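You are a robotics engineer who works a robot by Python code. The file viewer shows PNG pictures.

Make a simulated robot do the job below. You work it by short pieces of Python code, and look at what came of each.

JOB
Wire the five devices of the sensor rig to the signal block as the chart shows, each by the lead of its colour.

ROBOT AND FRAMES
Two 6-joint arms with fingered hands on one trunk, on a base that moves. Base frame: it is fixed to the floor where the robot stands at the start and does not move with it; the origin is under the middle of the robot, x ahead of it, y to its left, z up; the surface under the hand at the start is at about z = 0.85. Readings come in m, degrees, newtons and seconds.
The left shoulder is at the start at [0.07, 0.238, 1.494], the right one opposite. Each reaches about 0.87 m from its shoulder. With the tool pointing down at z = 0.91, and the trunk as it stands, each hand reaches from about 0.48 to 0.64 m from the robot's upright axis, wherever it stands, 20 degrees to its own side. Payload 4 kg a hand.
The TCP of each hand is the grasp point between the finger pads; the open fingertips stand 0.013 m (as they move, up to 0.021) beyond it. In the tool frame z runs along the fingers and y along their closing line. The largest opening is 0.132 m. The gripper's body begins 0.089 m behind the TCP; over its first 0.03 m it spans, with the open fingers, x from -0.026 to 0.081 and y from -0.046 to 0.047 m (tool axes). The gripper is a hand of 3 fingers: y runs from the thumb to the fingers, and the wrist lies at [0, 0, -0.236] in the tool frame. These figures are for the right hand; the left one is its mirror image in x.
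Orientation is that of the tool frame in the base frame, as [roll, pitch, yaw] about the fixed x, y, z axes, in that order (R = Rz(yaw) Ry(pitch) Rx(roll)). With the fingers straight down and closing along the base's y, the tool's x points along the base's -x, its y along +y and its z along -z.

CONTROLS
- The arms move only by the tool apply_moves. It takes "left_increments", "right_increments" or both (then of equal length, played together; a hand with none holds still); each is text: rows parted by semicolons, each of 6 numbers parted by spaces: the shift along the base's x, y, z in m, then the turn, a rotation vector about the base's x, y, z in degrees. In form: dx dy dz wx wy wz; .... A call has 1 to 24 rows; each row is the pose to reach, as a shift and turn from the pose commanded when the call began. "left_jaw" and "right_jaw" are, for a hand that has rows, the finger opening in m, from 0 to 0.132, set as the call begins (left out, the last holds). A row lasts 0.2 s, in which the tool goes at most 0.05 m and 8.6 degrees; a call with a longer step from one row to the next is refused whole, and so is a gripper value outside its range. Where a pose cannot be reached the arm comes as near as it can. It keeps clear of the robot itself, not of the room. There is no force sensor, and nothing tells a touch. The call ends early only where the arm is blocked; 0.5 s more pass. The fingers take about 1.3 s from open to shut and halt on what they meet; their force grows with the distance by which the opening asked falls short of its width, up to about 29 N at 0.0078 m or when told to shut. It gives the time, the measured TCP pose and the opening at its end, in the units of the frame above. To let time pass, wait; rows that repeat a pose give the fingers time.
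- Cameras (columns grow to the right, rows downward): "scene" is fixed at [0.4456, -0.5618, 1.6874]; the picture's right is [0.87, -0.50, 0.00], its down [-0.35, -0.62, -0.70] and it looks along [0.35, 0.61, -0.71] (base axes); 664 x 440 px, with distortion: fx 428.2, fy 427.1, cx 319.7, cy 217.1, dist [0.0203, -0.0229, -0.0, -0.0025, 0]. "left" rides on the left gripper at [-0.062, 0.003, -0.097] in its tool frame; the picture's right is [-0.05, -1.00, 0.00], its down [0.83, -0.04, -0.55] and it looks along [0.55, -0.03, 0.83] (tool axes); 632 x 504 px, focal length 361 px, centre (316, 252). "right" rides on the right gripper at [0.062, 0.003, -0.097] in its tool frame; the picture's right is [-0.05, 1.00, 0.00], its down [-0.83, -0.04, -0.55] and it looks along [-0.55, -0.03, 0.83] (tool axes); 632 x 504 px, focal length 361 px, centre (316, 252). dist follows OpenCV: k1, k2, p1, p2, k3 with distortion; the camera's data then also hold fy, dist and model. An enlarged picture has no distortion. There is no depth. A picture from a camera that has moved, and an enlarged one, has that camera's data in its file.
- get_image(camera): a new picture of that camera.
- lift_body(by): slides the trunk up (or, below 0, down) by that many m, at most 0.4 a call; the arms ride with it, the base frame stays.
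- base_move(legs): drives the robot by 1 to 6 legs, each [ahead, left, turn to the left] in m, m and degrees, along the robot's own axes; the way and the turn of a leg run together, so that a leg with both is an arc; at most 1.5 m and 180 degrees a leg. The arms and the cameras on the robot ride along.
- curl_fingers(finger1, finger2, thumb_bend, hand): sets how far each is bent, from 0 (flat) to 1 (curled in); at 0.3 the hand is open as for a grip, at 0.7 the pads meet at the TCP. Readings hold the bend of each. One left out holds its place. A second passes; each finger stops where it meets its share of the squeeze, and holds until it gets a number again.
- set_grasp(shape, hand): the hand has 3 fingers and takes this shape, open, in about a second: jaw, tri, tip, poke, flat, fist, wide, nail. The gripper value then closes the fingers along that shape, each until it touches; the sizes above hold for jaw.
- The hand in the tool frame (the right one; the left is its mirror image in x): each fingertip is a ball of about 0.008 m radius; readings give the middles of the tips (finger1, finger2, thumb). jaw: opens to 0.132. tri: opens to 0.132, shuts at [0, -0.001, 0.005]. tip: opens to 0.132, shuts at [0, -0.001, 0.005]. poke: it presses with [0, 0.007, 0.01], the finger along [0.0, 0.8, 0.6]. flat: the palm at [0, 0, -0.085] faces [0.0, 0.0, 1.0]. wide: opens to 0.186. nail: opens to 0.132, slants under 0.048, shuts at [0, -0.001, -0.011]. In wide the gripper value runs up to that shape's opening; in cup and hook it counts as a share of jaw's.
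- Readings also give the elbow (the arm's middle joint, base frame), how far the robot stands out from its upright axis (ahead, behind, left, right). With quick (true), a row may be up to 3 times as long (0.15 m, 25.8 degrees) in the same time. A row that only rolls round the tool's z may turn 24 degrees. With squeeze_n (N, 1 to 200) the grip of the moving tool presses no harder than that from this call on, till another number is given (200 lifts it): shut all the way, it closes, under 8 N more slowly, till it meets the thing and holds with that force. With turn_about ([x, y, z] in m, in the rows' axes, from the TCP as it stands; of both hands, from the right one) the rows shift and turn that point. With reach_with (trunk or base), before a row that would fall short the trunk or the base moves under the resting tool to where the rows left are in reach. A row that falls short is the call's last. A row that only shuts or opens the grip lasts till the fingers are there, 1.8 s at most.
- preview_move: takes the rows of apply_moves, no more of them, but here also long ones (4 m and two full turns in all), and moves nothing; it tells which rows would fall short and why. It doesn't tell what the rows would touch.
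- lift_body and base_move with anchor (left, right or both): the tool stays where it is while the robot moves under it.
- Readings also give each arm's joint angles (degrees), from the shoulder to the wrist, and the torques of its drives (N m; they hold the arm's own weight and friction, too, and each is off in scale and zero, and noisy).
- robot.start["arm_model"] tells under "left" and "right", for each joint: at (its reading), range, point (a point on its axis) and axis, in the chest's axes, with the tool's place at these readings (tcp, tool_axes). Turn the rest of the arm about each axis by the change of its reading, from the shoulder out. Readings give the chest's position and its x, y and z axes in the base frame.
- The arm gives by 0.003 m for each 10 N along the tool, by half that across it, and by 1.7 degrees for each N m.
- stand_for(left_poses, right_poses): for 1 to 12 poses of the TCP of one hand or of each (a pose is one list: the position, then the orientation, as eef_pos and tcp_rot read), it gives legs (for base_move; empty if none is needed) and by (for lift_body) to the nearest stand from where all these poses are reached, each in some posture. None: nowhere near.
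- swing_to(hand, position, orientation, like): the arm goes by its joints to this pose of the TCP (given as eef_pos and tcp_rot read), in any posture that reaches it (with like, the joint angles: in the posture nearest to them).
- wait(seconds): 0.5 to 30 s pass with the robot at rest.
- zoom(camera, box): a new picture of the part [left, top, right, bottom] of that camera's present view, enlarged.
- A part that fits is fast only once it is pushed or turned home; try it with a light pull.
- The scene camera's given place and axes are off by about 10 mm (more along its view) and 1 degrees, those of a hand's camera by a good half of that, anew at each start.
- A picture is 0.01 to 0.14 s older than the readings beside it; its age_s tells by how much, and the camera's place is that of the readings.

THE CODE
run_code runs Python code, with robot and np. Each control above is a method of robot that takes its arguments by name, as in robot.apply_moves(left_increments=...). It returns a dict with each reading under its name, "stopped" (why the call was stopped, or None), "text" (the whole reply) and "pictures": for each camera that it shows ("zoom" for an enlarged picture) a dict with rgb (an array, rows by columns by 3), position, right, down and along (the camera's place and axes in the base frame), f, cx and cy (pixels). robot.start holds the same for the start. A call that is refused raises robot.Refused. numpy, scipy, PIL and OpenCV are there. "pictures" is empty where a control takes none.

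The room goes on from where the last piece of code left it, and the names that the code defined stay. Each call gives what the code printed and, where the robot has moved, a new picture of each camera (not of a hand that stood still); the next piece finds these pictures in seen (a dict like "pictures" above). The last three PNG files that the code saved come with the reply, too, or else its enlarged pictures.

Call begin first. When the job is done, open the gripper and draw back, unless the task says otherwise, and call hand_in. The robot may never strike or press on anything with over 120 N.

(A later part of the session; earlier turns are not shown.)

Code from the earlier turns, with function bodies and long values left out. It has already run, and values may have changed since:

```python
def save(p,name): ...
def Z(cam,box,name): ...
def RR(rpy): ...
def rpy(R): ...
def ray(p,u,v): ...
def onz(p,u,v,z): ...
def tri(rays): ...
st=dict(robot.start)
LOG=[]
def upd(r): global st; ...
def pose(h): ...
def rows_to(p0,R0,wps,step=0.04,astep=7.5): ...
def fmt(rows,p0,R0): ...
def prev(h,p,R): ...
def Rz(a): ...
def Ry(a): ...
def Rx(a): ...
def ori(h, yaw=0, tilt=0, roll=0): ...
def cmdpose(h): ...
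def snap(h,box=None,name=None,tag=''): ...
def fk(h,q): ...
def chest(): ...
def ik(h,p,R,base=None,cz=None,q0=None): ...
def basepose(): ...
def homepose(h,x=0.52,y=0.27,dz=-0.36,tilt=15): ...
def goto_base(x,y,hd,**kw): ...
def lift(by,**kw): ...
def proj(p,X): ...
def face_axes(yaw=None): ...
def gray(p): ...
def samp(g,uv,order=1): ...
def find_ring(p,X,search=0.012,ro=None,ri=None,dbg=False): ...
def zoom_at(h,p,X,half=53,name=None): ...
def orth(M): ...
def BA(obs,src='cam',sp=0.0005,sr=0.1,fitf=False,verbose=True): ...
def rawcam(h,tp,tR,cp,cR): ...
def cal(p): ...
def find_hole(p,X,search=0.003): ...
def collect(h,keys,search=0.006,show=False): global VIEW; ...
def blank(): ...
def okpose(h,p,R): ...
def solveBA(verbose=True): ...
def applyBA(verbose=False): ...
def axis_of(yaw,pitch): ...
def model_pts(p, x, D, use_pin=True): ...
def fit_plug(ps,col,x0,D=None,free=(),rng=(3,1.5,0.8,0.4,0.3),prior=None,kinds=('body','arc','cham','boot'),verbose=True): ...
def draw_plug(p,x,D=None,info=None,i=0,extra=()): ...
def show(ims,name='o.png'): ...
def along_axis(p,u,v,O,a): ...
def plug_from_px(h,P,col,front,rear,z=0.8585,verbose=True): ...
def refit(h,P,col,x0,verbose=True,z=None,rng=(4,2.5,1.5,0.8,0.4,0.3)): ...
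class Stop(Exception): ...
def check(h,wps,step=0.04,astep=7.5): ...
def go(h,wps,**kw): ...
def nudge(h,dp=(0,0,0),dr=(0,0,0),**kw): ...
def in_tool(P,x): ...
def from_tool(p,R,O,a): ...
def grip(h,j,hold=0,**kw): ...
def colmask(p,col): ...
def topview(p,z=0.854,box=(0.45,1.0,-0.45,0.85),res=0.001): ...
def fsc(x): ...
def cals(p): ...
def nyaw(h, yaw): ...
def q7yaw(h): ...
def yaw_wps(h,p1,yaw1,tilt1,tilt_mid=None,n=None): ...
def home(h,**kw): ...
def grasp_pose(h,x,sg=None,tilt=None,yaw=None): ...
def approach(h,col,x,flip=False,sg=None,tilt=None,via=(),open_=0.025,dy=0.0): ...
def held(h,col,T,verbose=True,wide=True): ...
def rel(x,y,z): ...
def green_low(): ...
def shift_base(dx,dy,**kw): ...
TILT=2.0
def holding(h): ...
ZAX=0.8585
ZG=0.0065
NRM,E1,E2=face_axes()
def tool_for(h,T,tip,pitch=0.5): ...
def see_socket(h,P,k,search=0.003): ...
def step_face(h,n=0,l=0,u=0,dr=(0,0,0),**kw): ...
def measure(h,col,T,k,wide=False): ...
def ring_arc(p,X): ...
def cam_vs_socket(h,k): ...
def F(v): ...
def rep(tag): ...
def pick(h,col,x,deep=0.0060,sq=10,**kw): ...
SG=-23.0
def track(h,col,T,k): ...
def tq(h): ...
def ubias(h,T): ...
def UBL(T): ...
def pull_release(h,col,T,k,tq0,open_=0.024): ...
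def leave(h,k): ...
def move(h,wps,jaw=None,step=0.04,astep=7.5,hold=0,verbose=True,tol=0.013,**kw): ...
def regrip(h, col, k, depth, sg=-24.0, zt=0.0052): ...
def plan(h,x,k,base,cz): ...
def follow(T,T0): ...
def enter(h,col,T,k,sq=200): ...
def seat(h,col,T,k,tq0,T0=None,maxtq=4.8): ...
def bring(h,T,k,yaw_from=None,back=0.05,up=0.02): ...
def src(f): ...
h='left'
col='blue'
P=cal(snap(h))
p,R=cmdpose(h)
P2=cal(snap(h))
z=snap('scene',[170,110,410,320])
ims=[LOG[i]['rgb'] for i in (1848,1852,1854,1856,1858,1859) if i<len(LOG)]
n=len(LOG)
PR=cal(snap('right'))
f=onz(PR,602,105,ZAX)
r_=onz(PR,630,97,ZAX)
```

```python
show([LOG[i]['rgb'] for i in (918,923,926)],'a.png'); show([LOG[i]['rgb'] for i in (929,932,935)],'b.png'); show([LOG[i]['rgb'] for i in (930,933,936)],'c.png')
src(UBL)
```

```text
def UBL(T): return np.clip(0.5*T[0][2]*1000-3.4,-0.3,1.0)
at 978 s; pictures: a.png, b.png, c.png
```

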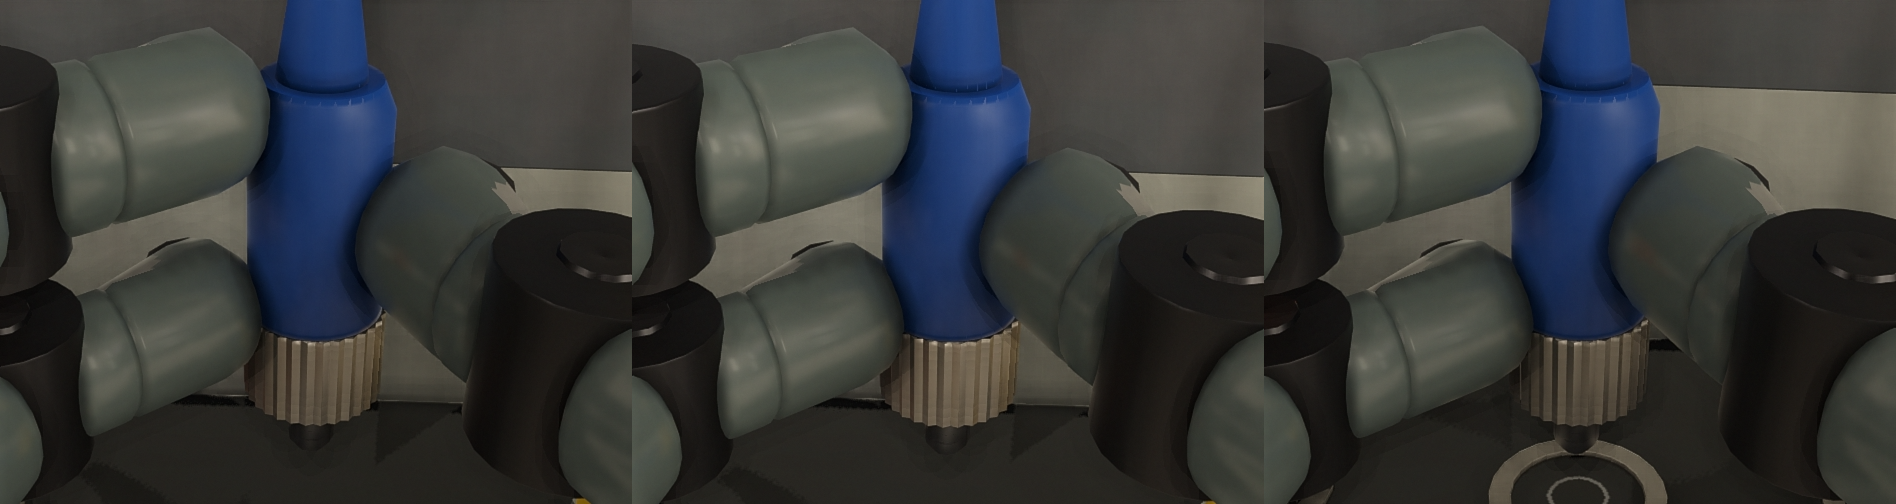

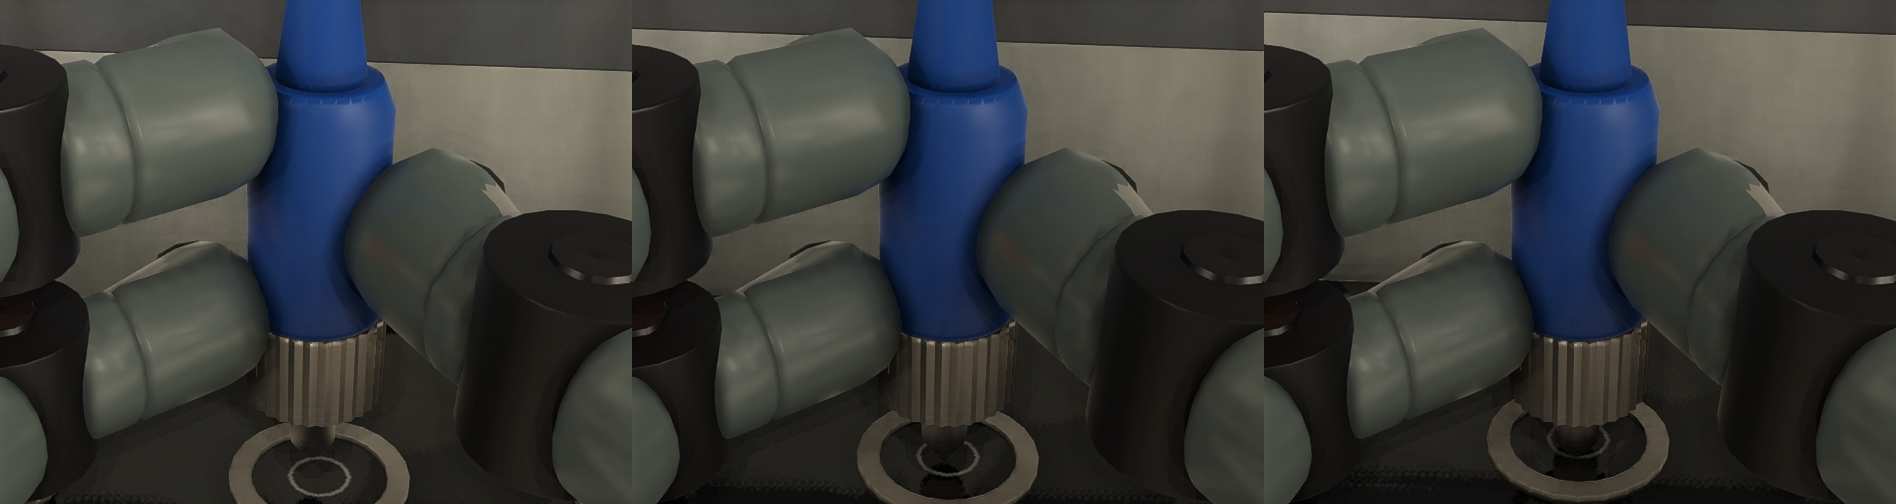

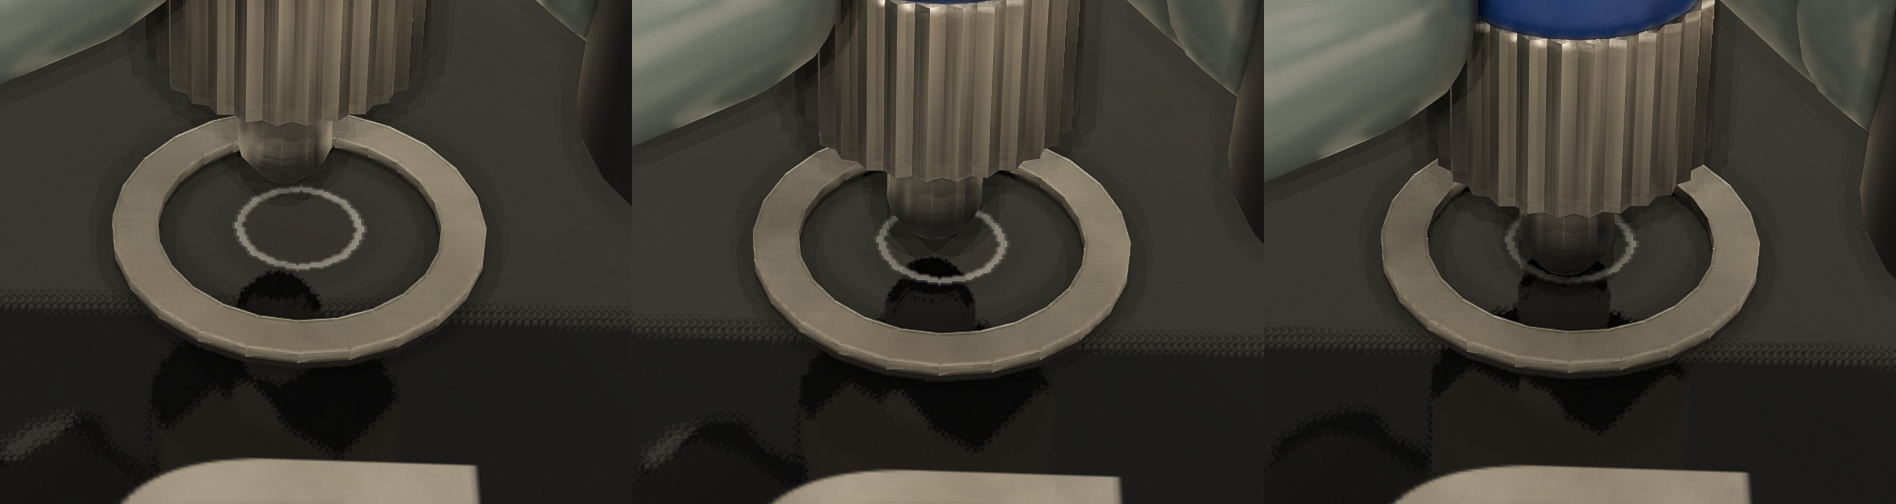

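```python
xg=np.r_[f*1000,-70.5,0]
goto_base(0.17,-0.12,-12)
gp,gR=grasp_pose(h,xg); print(ik(h,gp,gR))
go(h,yaw_wps(h,gp+[0,0,0.07],xg[3],2),jaw=0.023)
P=cal(snap(h)); I=refit(h,P,col,xg,z=ZAX); print(I['x'],I['inl'])
show([I['im'],P['rgb']])
```

```text
base None [0.1752, -0.1185, -11.8] [0.1746, -0.1209, 1.4295]
(array([  10.,    5.,   82.,    7.,  -91., -149.]), 0.0)
left at [0.6982 0.0434 0.9321] err mm [-0.7  0.5 -2.9] open 0.0229 q [11.5, 6.4, 0.0, 92.2, 8.7, -102.7, -148.3]
plug [706.32  18.19 859.45 -69.27   1.93] sd [0.03 0.05 0.2  0.06 0.43] inl [82] of [91] med [0.014] {}
[706.3247  18.1882 859.4524 -69.2683   1.9332] [82]
at 984 s; pictures: scene, right, left, o.png
```

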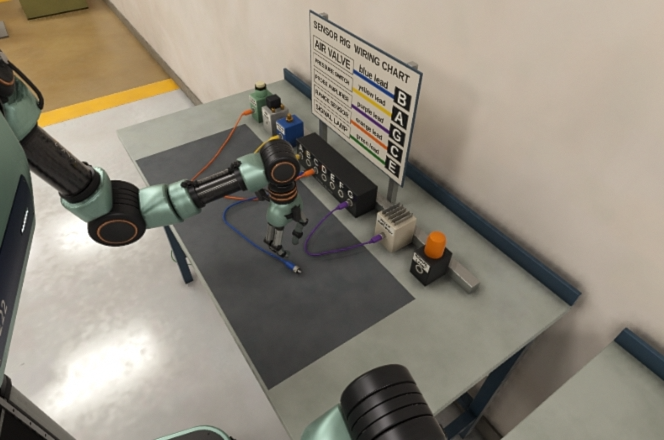

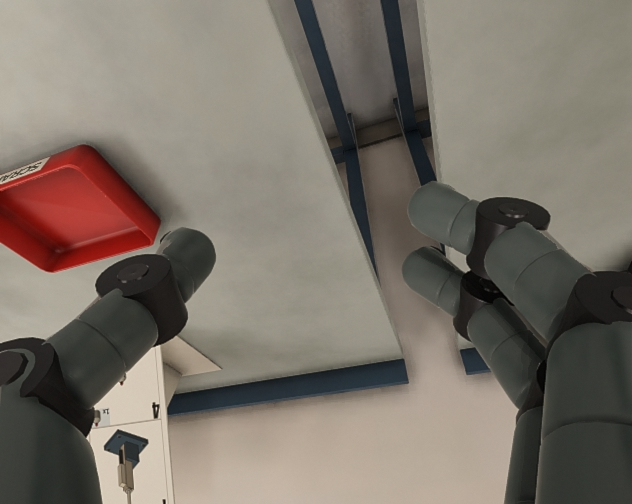

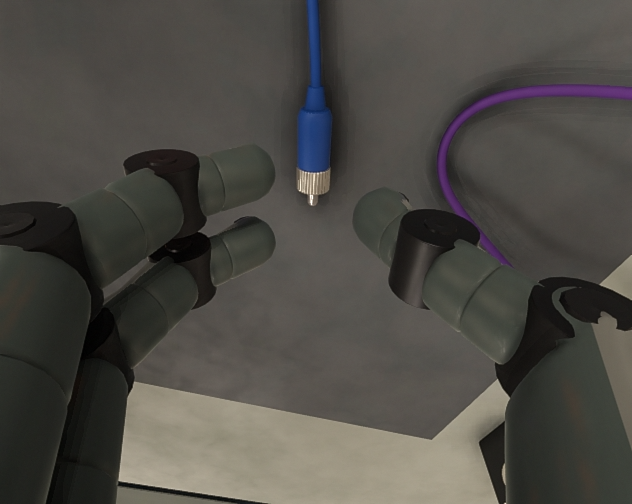

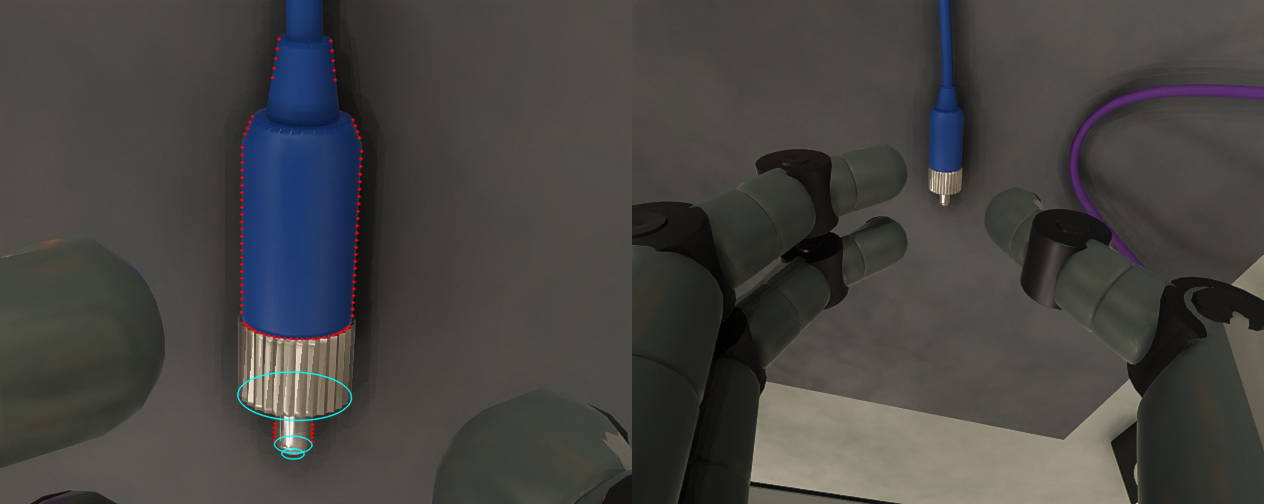

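```python
ROLL=3.0
def grasp_pose(h,x,sg=None,tilt=None,yaw=None):
    sg=SG if sg is None else sg; tilt=TILT if tilt is None else tilt
    a=axis_of(x[3],0); p=np.array(x[:3])/1000+a*sg/1000; R=ori(h,x[3],tilt,-ROLL if h=='left' else ROLL)
    p[2]=ZAX
    return p-R@np.array([0,-0.0005,ZG]),R
def pick2(h,col,x,sq=12,press=0.002,**kw):
    I,T=approach(h,col,x,**kw)
    dx=abs(T[0][0])*1000+SG
    if abs(dx)>=0.9:
        nudge(h,axis_of(I['x'][3],0)*dx/1000)
    grip(h,0.0,squeeze_n=3,hold=2)
    print(' light',st[h+'_opening'],st[h+'_fingertips'],pose(h)[0],st[h+'_joint torques'][:4])
    p,R=cmdpose(h); zt=min(p[2],pose(h)[0][2])-press
    move(h,(np.r_[p[:2],zt],R),hold=1,verbose=False)
    print(' pressed',st[h+'_opening'],st[h+'_fingertips'],pose(h)[0],st[h+'_joint torques'][:4])
    grip(h,0.0,squeeze_n=sq,hold=2)
    print(' firm',st[h+'_opening'],st[h+'_fingertips'],pose(h)[0],st[h+'_joint torques'][:4])
    nudge(h,[0,0,0.035],step=0.008)
    holding(h)
    I3,T=held(h,col,T); print(' tips',st[h+'_fingertips'])
    return I3,T
I,T=pick2(h,col,I['x'],sq=12,open_=0.022)
show([I['im'],I['P']['rgb']])
```

```text
plug [706.74  18.99 859.45 -69.23   2.03] sd [0.03 0.05 0.18 0.06 0.45] inl [82] of [91] med [0.013] {}
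plug [706.64  18.69 858.85 -69.23   2.23] sd [0.03 0.04 0.16 0.06 0.44] inl [81] of [91] med [0.012] {}
plug [706.74  19.44 859.84 -69.35   2.15] sd [0.03 0.05 0.15 0.06 0.42] inl [81] of [91] med [0.017] {}
tcp [0.6968 0.0403 0.8672] in tool [22.7526 -2.343   7.9053] [ 1.     -0.0001 -0.0089] 0.0229
 light 0.0092 [[-0.0129, 0.0134, 0.0053], [0.0122, 0.0132, 0.0059], [-0.0009, -0.0138, 0.0043]] [0.6964 0.0408 0.8673] [10.32, 1.84, 0.04, 5.69]
 pressed 0.0093 [[-0.0129, 0.0134, 0.0053], [0.0122, 0.0119, 0.0054], [-0.0009, -0.0138, 0.0043]] [0.6962 0.0406 0.8667] [9.5, 0.84, 0.0, 4.2]
 firm 0.0093 [[-0.0123, 0.0124, 0.005], [0.0122, 0.0119, 0.0054], [-0.0003, -0.0139, 0.0045]] [0.6965 0.0406 0.8665] [9.13, 0.92, 0.0, 4.42]
plug [705.97  18.   892.9  -64.71   2.34] sd [0.04 0.07 0.25 0.08 0.67] inl [47] of [51] med [0.011] {}
  in tool [22.6983 -1.601   8.1336] [ 0.9967 -0.0791 -0.0171] open 0.0094
 tips [[-0.0123, 0.0124, 0.005], [0.0122, 0.0119, 0.0054], [-0.0003, -0.0139, 0.0045]]
at 990 s; pictures: scene, left, o.png
```

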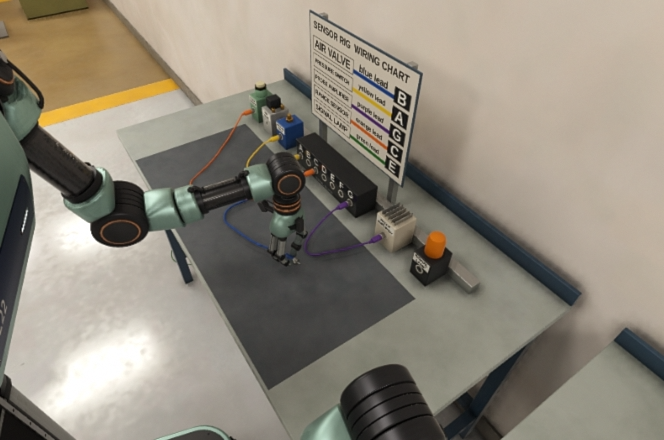

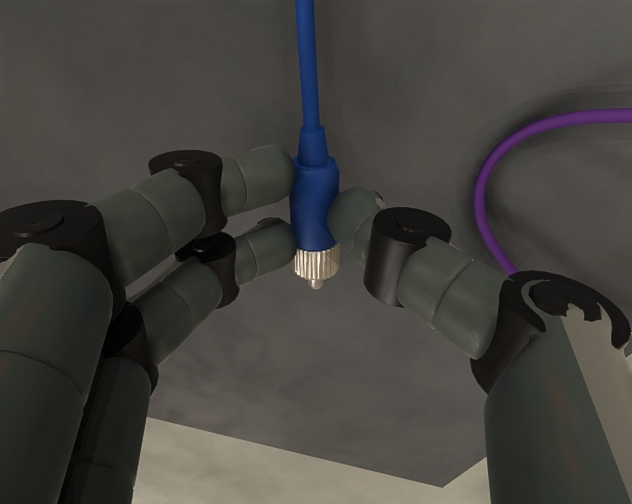

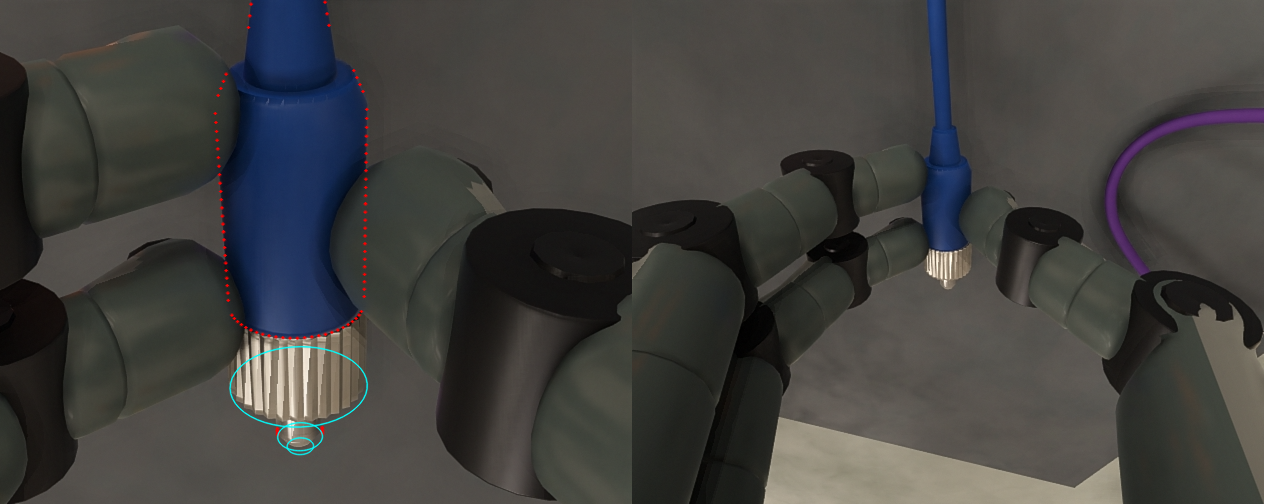

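```python
nudge(h,[0,0,-0.032],step=0.008)
grip(h,0.023,hold=2)
nudge(h,[0,0,0.03],step=0.012)
ROLL=0.0
P=cal(snap(h)); I=refit(h,P,col,np.r_[706.5,18.5,858.5,-66,0],z=ZAX)
I,T=pick(h,col,I['x'],sq=12,open_=0.023)
show([I['im'],I['P']['rgb']])
```

```text
plug [705.6   17.42 859.61 -65.98   2.05] sd [0.03 0.05 0.18 0.06 0.43] inl [82] of [91] med [0.013] {}
plug [705.76  18.46 859.57 -66.13   1.91] sd [0.03 0.05 0.19 0.06 0.47] inl [82] of [91] med [0.014] {}
plug [704.9   19.   859.54 -66.09   2.07] sd [0.03 0.05 0.16 0.06 0.44] inl [81] of [91] med [0.017] {}
plug [705.42  18.8  858.69 -66.11   2.26] sd [0.03 0.04 0.15 0.06 0.42] inl [81] of [91] med [0.018] {}
tcp [0.6967 0.0389 0.8654] in tool [21.6331  0.2725  7.6153] [1.     0.0027 0.0001] 0.0223
 deeper: tcp z 0.8644 T [22.993   0.1425  6.4408]
 deeper: tcp z 0.8652 T [23.6796  1.1745  6.9231]
plug [705.56  19.67 891.75 -66.58   3.49] sd [0.04 0.09 0.22 0.11 0.65] inl [49] of [55] med [0.016] {}
  in tool [24.2532  0.635   5.9811] [ 0.9997  0.0118 -0.0206] open 0.0124
 tips [[-0.0122, 0.0129, 0.0051], [0.0129, 0.0142, 0.0047], [0.0007, -0.0133, 0.0029]]
at 1000 s; pictures: scene, left, o.png
```

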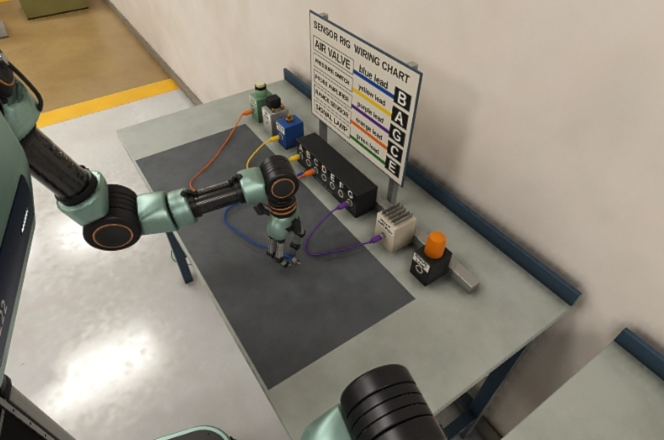

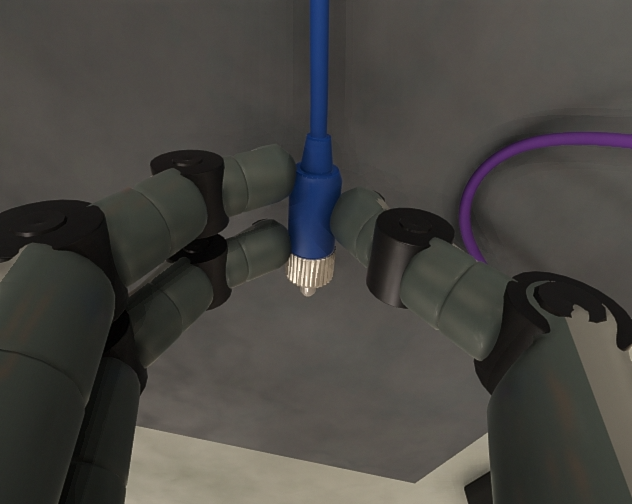

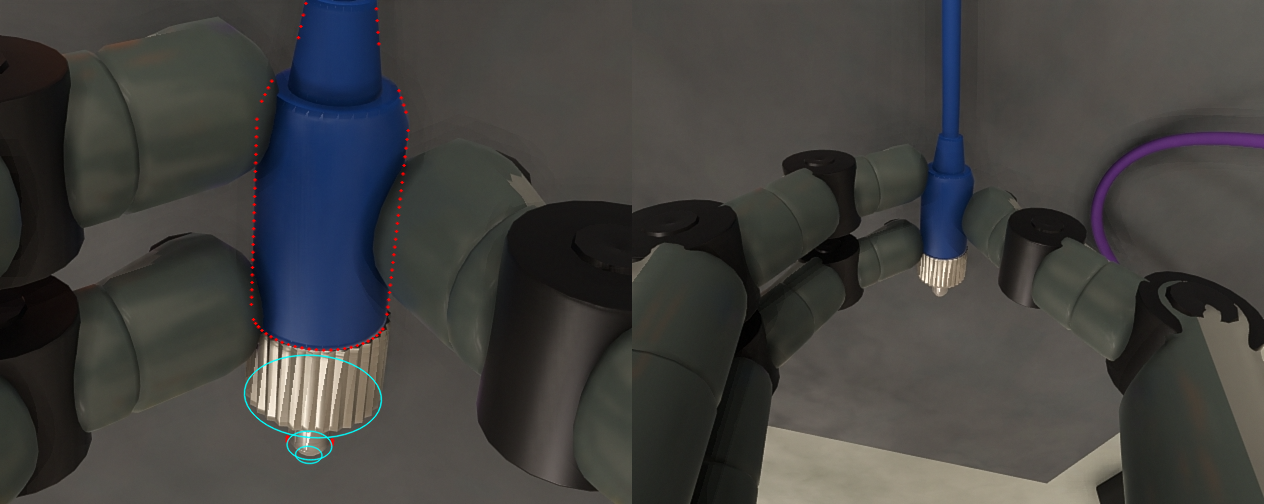

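```python
go(h,yaw_wps(h,[0.70,0.05,1.05],-12,20),step=0.016,astep=6); holding(h)
shift_base(-0.10,0,anchor='left'); holding(h)
goto_base(0.075,0.06,4); holding(h); print(pose(h)[0])
go(h,[(np.array([0.63,0.38,1.18]),ori(h,4,38)),(np.array([0.63,0.38,1.30]),ori(h,4,55))],step=0.02,astep=6); holding(h)
z1=snap('scene',[130,40,400,260])
PR=cal(snap('right'))
show([z1['rgb'],PR['rgb']])
```

```text
left at [0.6998 0.0496 1.049 ] err mm [-0.2 -0.4 -1. ] open 0.0124 q [4.0, 11.4, 0.0, 120.8, 11.7, -103.8, -84.3]
base None [  0.0706  -0.1196 -11.6   ]
base None [0.0704, 0.0588, 3.9] [0.0789, 0.0569, 1.4304]
[0.635  0.391  1.0484]
left at [0.6302 0.3765 1.3031] err mm [ 0.2 -3.5  3.1] open 0.0118 q [25.3, 19.1, 0.0, 132.2, 16.7, -100.5, -77.2]
at 1011 s; pictures: scene, right, left, o.png
```

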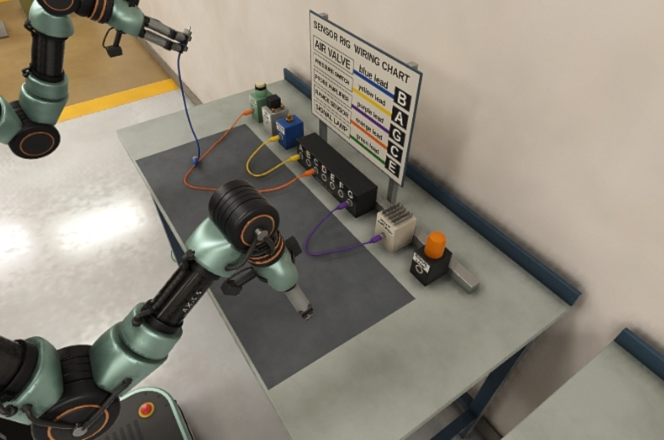

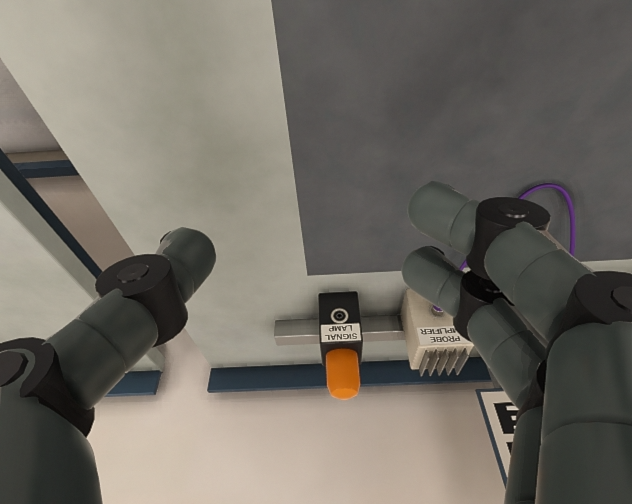

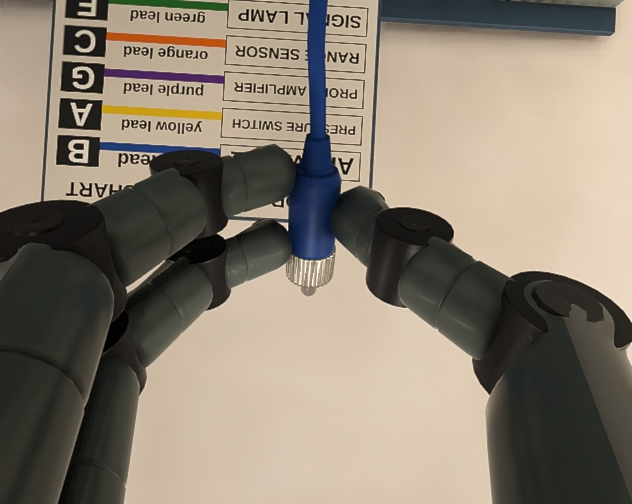

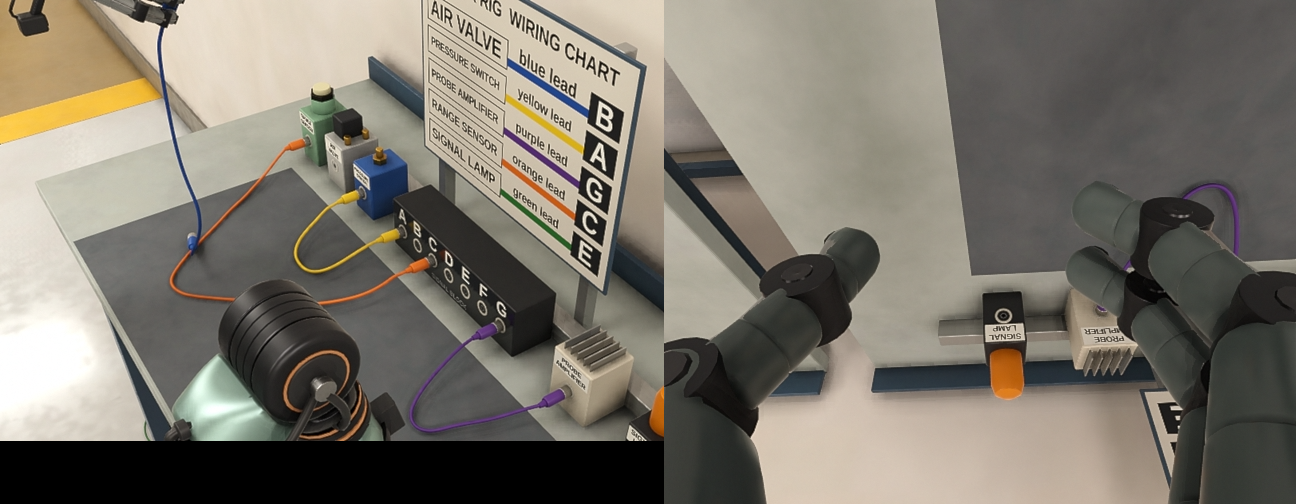

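```python
z1=snap('scene',[160,120,240,200]); S=cals(snap('scene'))
print(onz(S,195,161,0.86))
r=upd(robot.wait(seconds=0.5)); z2=snap('scene',[160,120,240,200])
I,T=held(h,col,T)
z3=snap('scene',[220,70,360,200])
show([z1['rgb'],z2['rgb'],z3['rgb']])
```

```text
[0.623  0.5623 0.86  ]
plug [ 649.69  378.73 1318.83    3.22   55.63] sd [0.22 0.06 0.18 0.19 0.86] inl [49] of [54] med [0.021] {}
  in tool [24.6794  0.5291  6.8035] [ 0.9999  0.0055 -0.0101] open 0.0118
at 1011 s; pictures: scene, o.png
```

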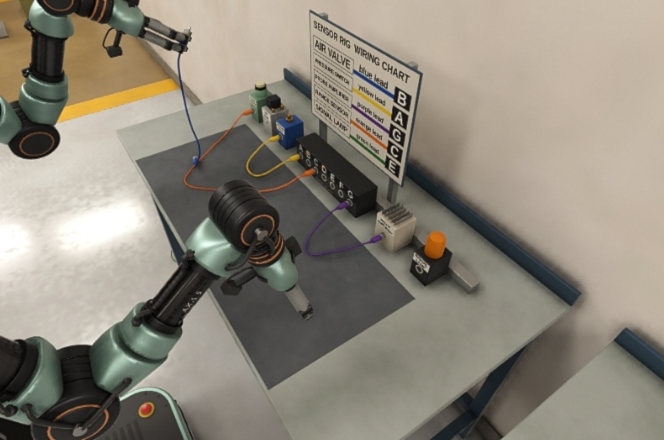

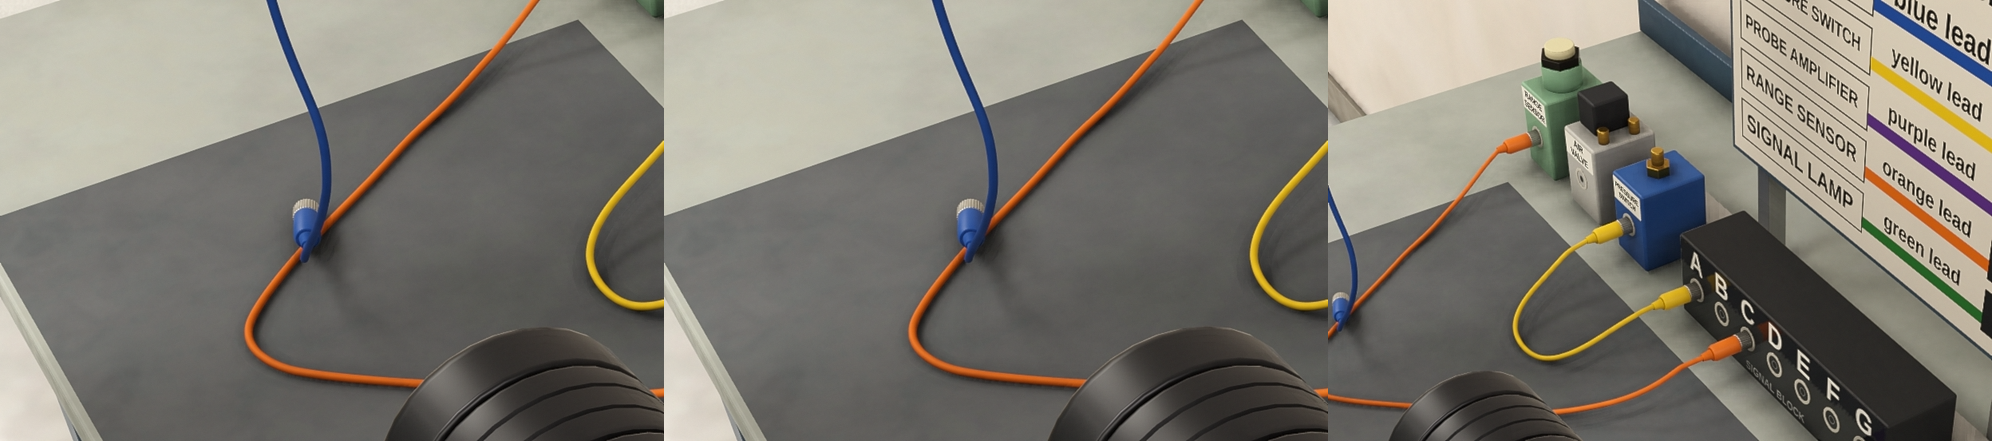

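```python
go(h,[(np.array([0.645,0.38,1.40]),ori(h,4,66)),(np.array([0.655,0.37,1.50]),ori(h,4,76))],step=0.014,astep=6); holding(h)
z1=snap('scene',[130,0,400,240])
shift_base(0,-0.26); holding(h)
r=upd(robot.wait(seconds=1.0))
z2=snap('scene',[130,0,460,330]); print(pose(h)[0],st[h+'_opening'])
show([z1['rgb'],z2['rgb']])
```

```text
left at [0.6531 0.3688 1.4989] err mm [-1.9 -1.2 -1.1] open 0.0118 q [48.4, 13.4, 0.0, 130.1, 12.1, -101.3, -81.3]
base None [ 0.0739 -0.1986  4.1   ]
[0.6537 0.1094 1.4976] 0.0119
at 1020 s; pictures: scene, right, left, o.png
```

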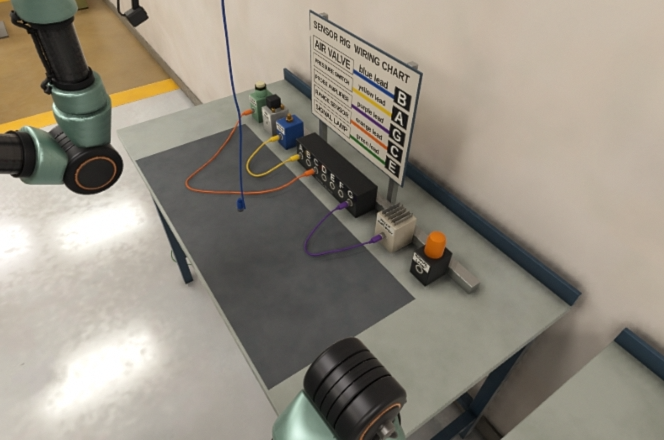

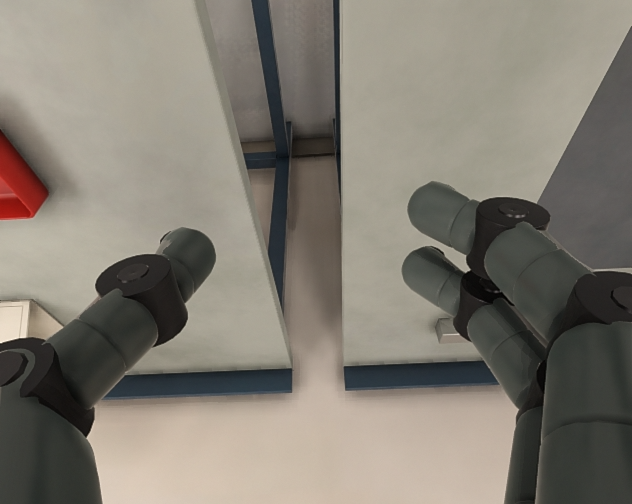

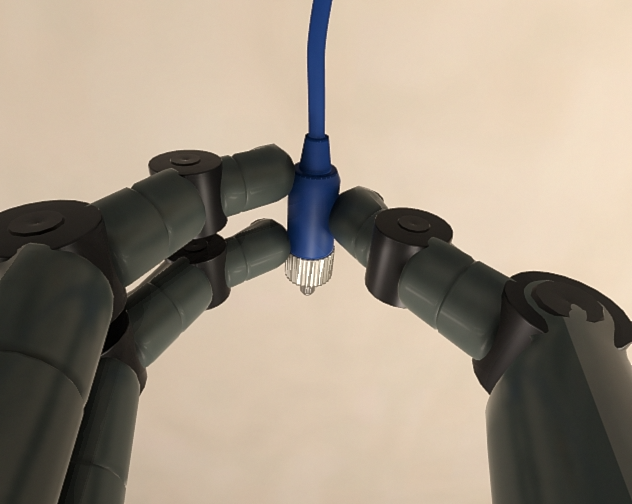

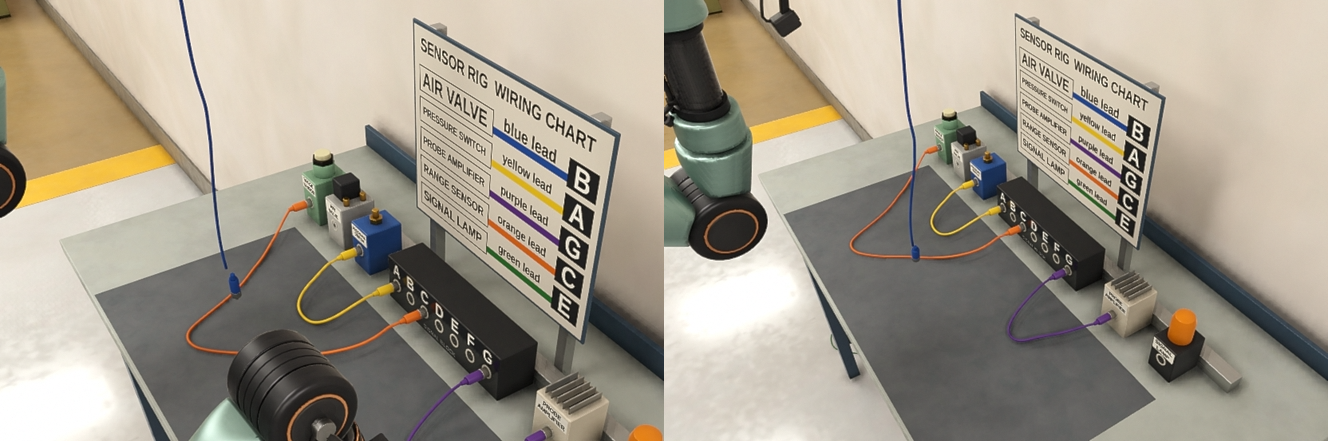

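```python
ims=[]
for i in range(3):
    ims.append(snap('scene',[170,0,330,260])['rgb'][:,180:480]); upd(robot.wait(seconds=0.5))
S=cals(snap('scene'))
for z in (0.9,0.95,1.0,1.05): print(z,onz(S,241,207,z))
show(ims); I,T=held(h,col,T)
```

```text
0.9 [0.6593 0.255  0.9   ]
0.95 [0.6458 0.2027 0.95  ]
1.0 [0.6324 0.1505 1.    ]
1.05 [0.6189 0.0982 1.05  ]
plug [ 666.15  110.28 1520.9     4.68   76.46] sd [0.25 0.05 0.11 0.4  0.78] inl [48] of [53] med [0.02] {}
  in tool [24.819   0.408   7.3069] [ 1.     -0.0023 -0.0044] open 0.0118
at 1027 s; pictures: scene, o.png
```

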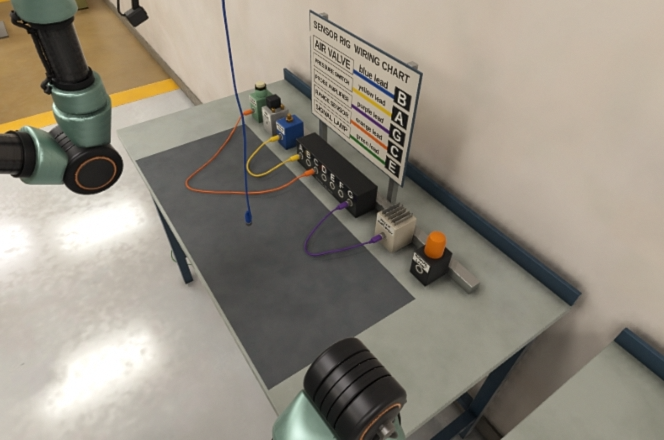

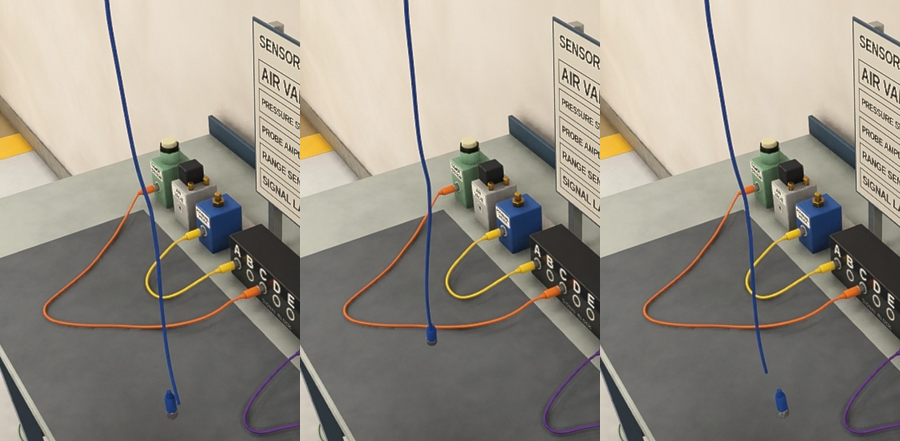

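```python
go(h,[(np.array([0.645,0.09,1.37]),ori(h,4,64))],step=0.014,astep=6); holding(h)
z1=snap('scene',[150,100,450,300])
go(h,[(np.array([0.645,0.14,1.30]),ori(h,4,55)),(np.array([0.645,0.20,1.22]),ori(h,4,42))],step=0.012,astep=6); holding(h)
z2=snap('scene',[150,100,450,300])
I,T=held(h,col,T)
show([z1['rgb'],z2['rgb']])
```

```text
left at [0.6449 0.0913 1.3726] err mm [-0.1  1.3  2.6] open 0.0112 q [32.6, 6.7, 0.0, 133.7, 5.9, -101.7, -85.2]
left at [0.6449 0.1998 1.2227] err mm [-0.1 -0.2  2.7] open 0.0111 q [22.5, 36.2, 0.0, 116.2, 33.9, -91.9, -74.9]
plug [ 668.16  202.55 1235.24    5.7    44.83] sd [0.22 0.05 0.22 0.14 0.83] inl [42] of [49] med [0.018] {}
  in tool [25.0421  0.0129  6.6394] [ 0.9985 -0.0188 -0.0505] open 0.0111
at 1038 s; pictures: scene, left, o.png
```

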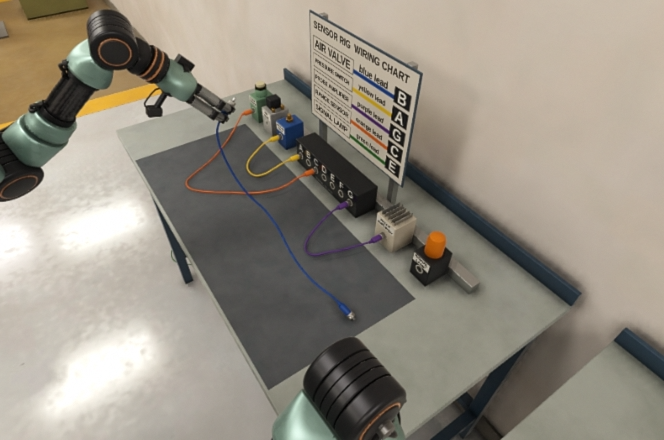

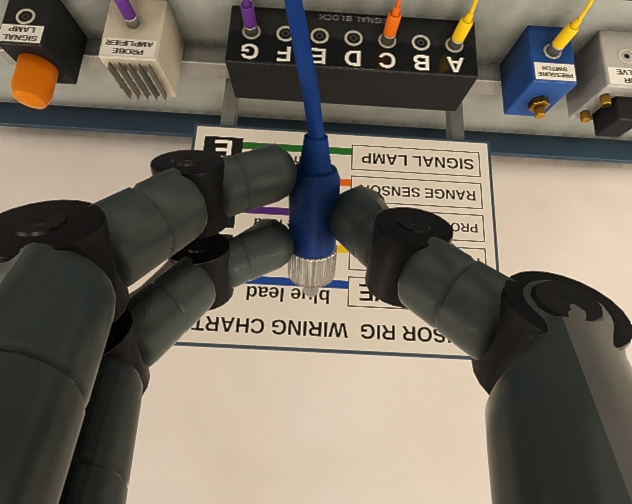

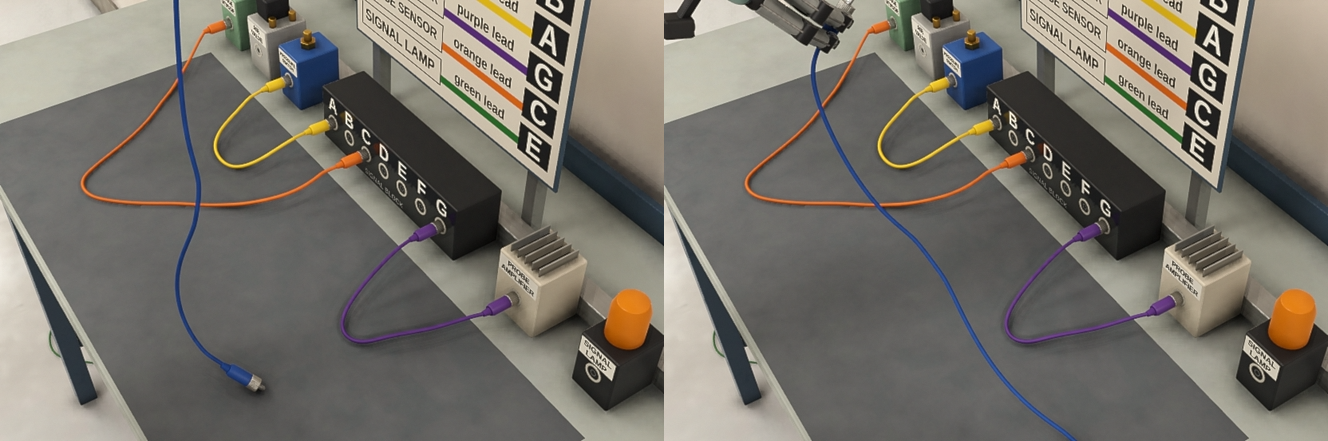

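```python
shift_base(0.05,0.17,anchor='left'); holding(h)
z1=snap('scene',[150,100,480,380])
go(h,[(np.array([0.68,0.22,1.06]),ori(h,4,20)),(np.array([0.70,0.225,0.90]),ori(h,4,2))],step=0.016,astep=6); holding(h)
z2=snap('scene',[150,100,480,380])
I,T=held(h,col,T)
show([z1['rgb'],z2['rgb'],I['P']['rgb']])
```

```text
base None [ 0.1132 -0.067   4.4   ]
left at [0.6998 0.2232 0.8999] err mm [-0.2 -1.8 -0.1] open 0.0115 q [35.4, 1.4, 0.0, 51.3, 1.4, -84.5, -91.2]
plug [724.93 226.2  894.25   6.42   5.11] sd [0.09 0.06 0.27 0.13 0.8 ] inl [43] of [48] med [0.015] {}
  in tool [25.2111 -0.7823  6.9435] [ 0.9977 -0.0436 -0.052 ] open 0.0115
at 1049 s; pictures: scene, right, left, o.png
```

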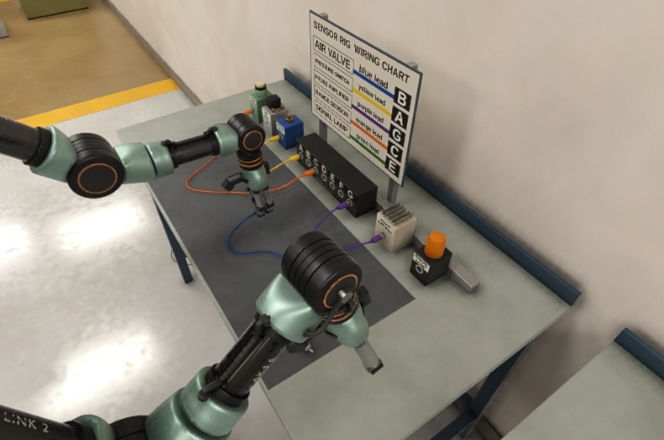

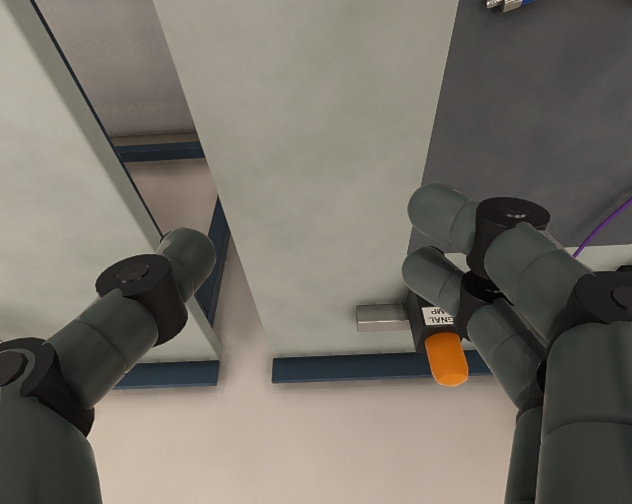

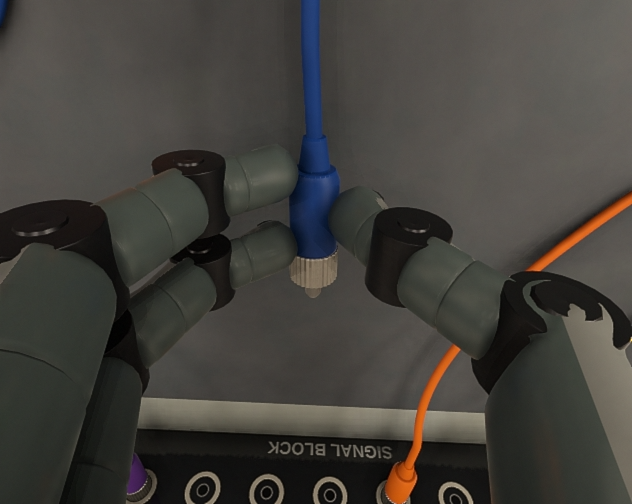

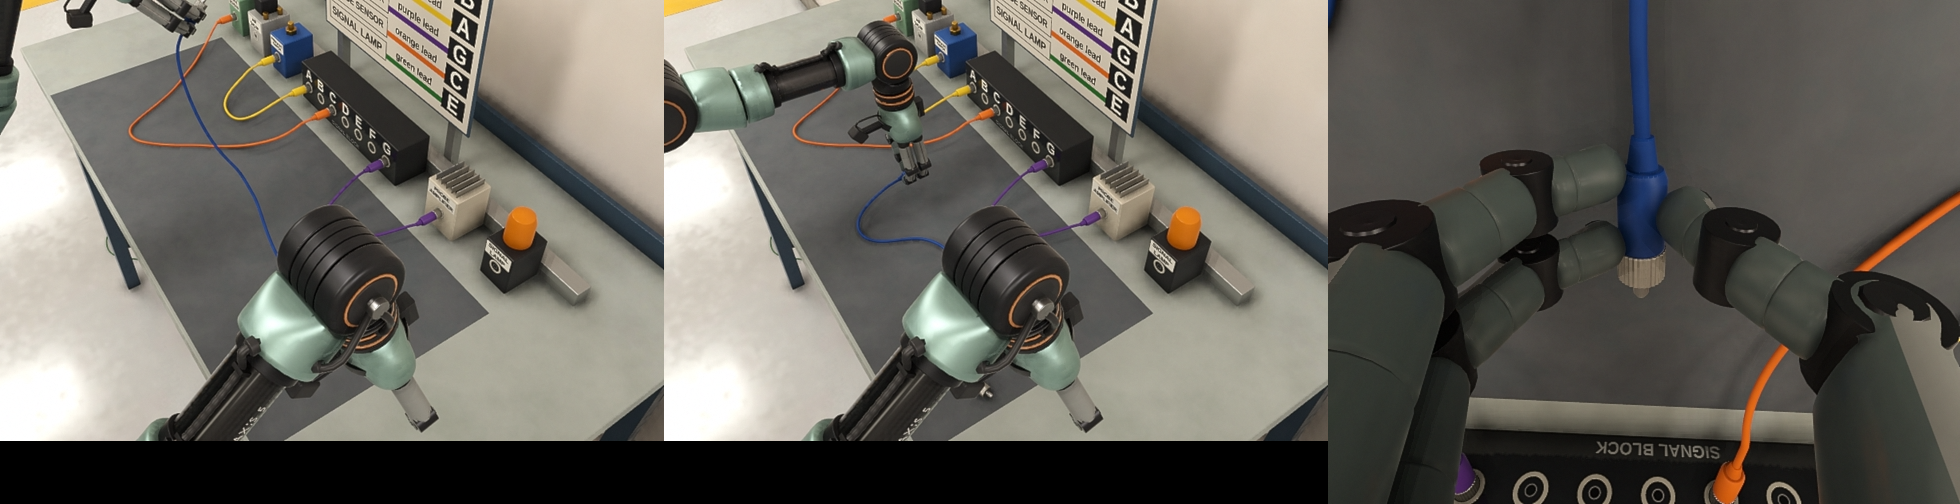

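```python
def regrip_table(h,col,T,sq=12,deep=0.006):
    p,R=cmdpose(h); pm,_=pose(h)
    move(h,(np.r_[p[:2],ZAX+0.006],R),step=0.008,verbose=False)
    grip(h,0.022,hold=2)
    P=cal(snap(h)); x0=from_tool(P['mp'],P['mR'],*T)
    I=refit(h,P,col,x0,z=ZAX); T=in_tool(P,I['x']); print('tcp',P['mp'],'T',T[0]*1000,T[1])
    if I['inl'][0]<35: show([I['im'],P['rgb']]); raise Stop('fit')
    if abs(T[1][1])>0.06 or abs(T[0][1]-T[1][1]*0.022)>0.002:
        nudge(h,[0,0,0.02],step=0.01); return pick(h,col,I['x'],sq=sq,open_=0.023)
    for it in range(2):
        zc=(T[0]-T[1]*0.022)[2]; dx=abs(T[0][0])*1000+SG
        if zc<deep+0.0003 and abs(dx)<0.9: break
        nudge(h,np.array([0,0,-min(0.0015,max(0,zc-deep))])+axis_of(I['x'][3],0)*(dx/1000 if abs(dx)>=0.9 else 0))
        P=cal(snap(h)); I=refit(h,P,col,I['x'],z=ZAX,verbose=False,rng=(2.5,1.5,0.8,0.4)); T=in_tool(P,I['x']); print(' deeper: tcp z',round(P['mp'][2],4),'T',T[0]*1000)
    grip(h,0.0,squeeze_n=sq,hold=2)
    nudge(h,[0,0,0.033],step=0.008); holding(h)
    I3,T=held(h,col,T); print(' tips',st[h+'_fingertips'])
    return I3,T
I,T=regrip_table(h,col,T)
show([I['im'],I['P']['rgb']])
```

```text
plug [725.4  226.38 858.76   1.72   1.57] sd [0.05 0.03 0.15 0.06 0.42] inl [80] of [91] med [0.019] {}
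tcp [0.7002 0.2222 0.8649] T [25.2268 -2.4255  7.1058] [0.9991 0.0405 0.0111]
plug [724.87 227.7  858.88   1.55   1.08] sd [0.05 0.03 0.18 0.06 0.46] inl [82] of [91] med [0.014] {}
plug [725.23 227.38 858.74   1.47   1.51] sd [0.05 0.02 0.15 0.05 0.4 ] inl [86] of [91] med [0.012] {}
plug [725.02 227.98 859.67   1.43   1.43] sd [0.05 0.02 0.14 0.05 0.4 ] inl [85] of [91] med [0.013] {}
tcp [0.7014 0.226  0.8654] in tool [23.4421 -1.4185  6.654 ] [0.9999 0.0003 0.0164] 0.0226
plug [725.36 228.22 893.23   5.17   1.79] sd [0.11 0.06 0.22 0.14 0.69] inl [45] of [55] med [0.022] {}
  in tool [23.511  -1.3795  6.434 ] [ 0.9978 -0.065   0.0087] open 0.0112
 tips [[-0.0113, 0.0145, 0.0058], [0.0119, 0.0127, 0.0055], [0.0003, -0.0135, 0.0036]]
at 1061 s; pictures: scene, o.png
```

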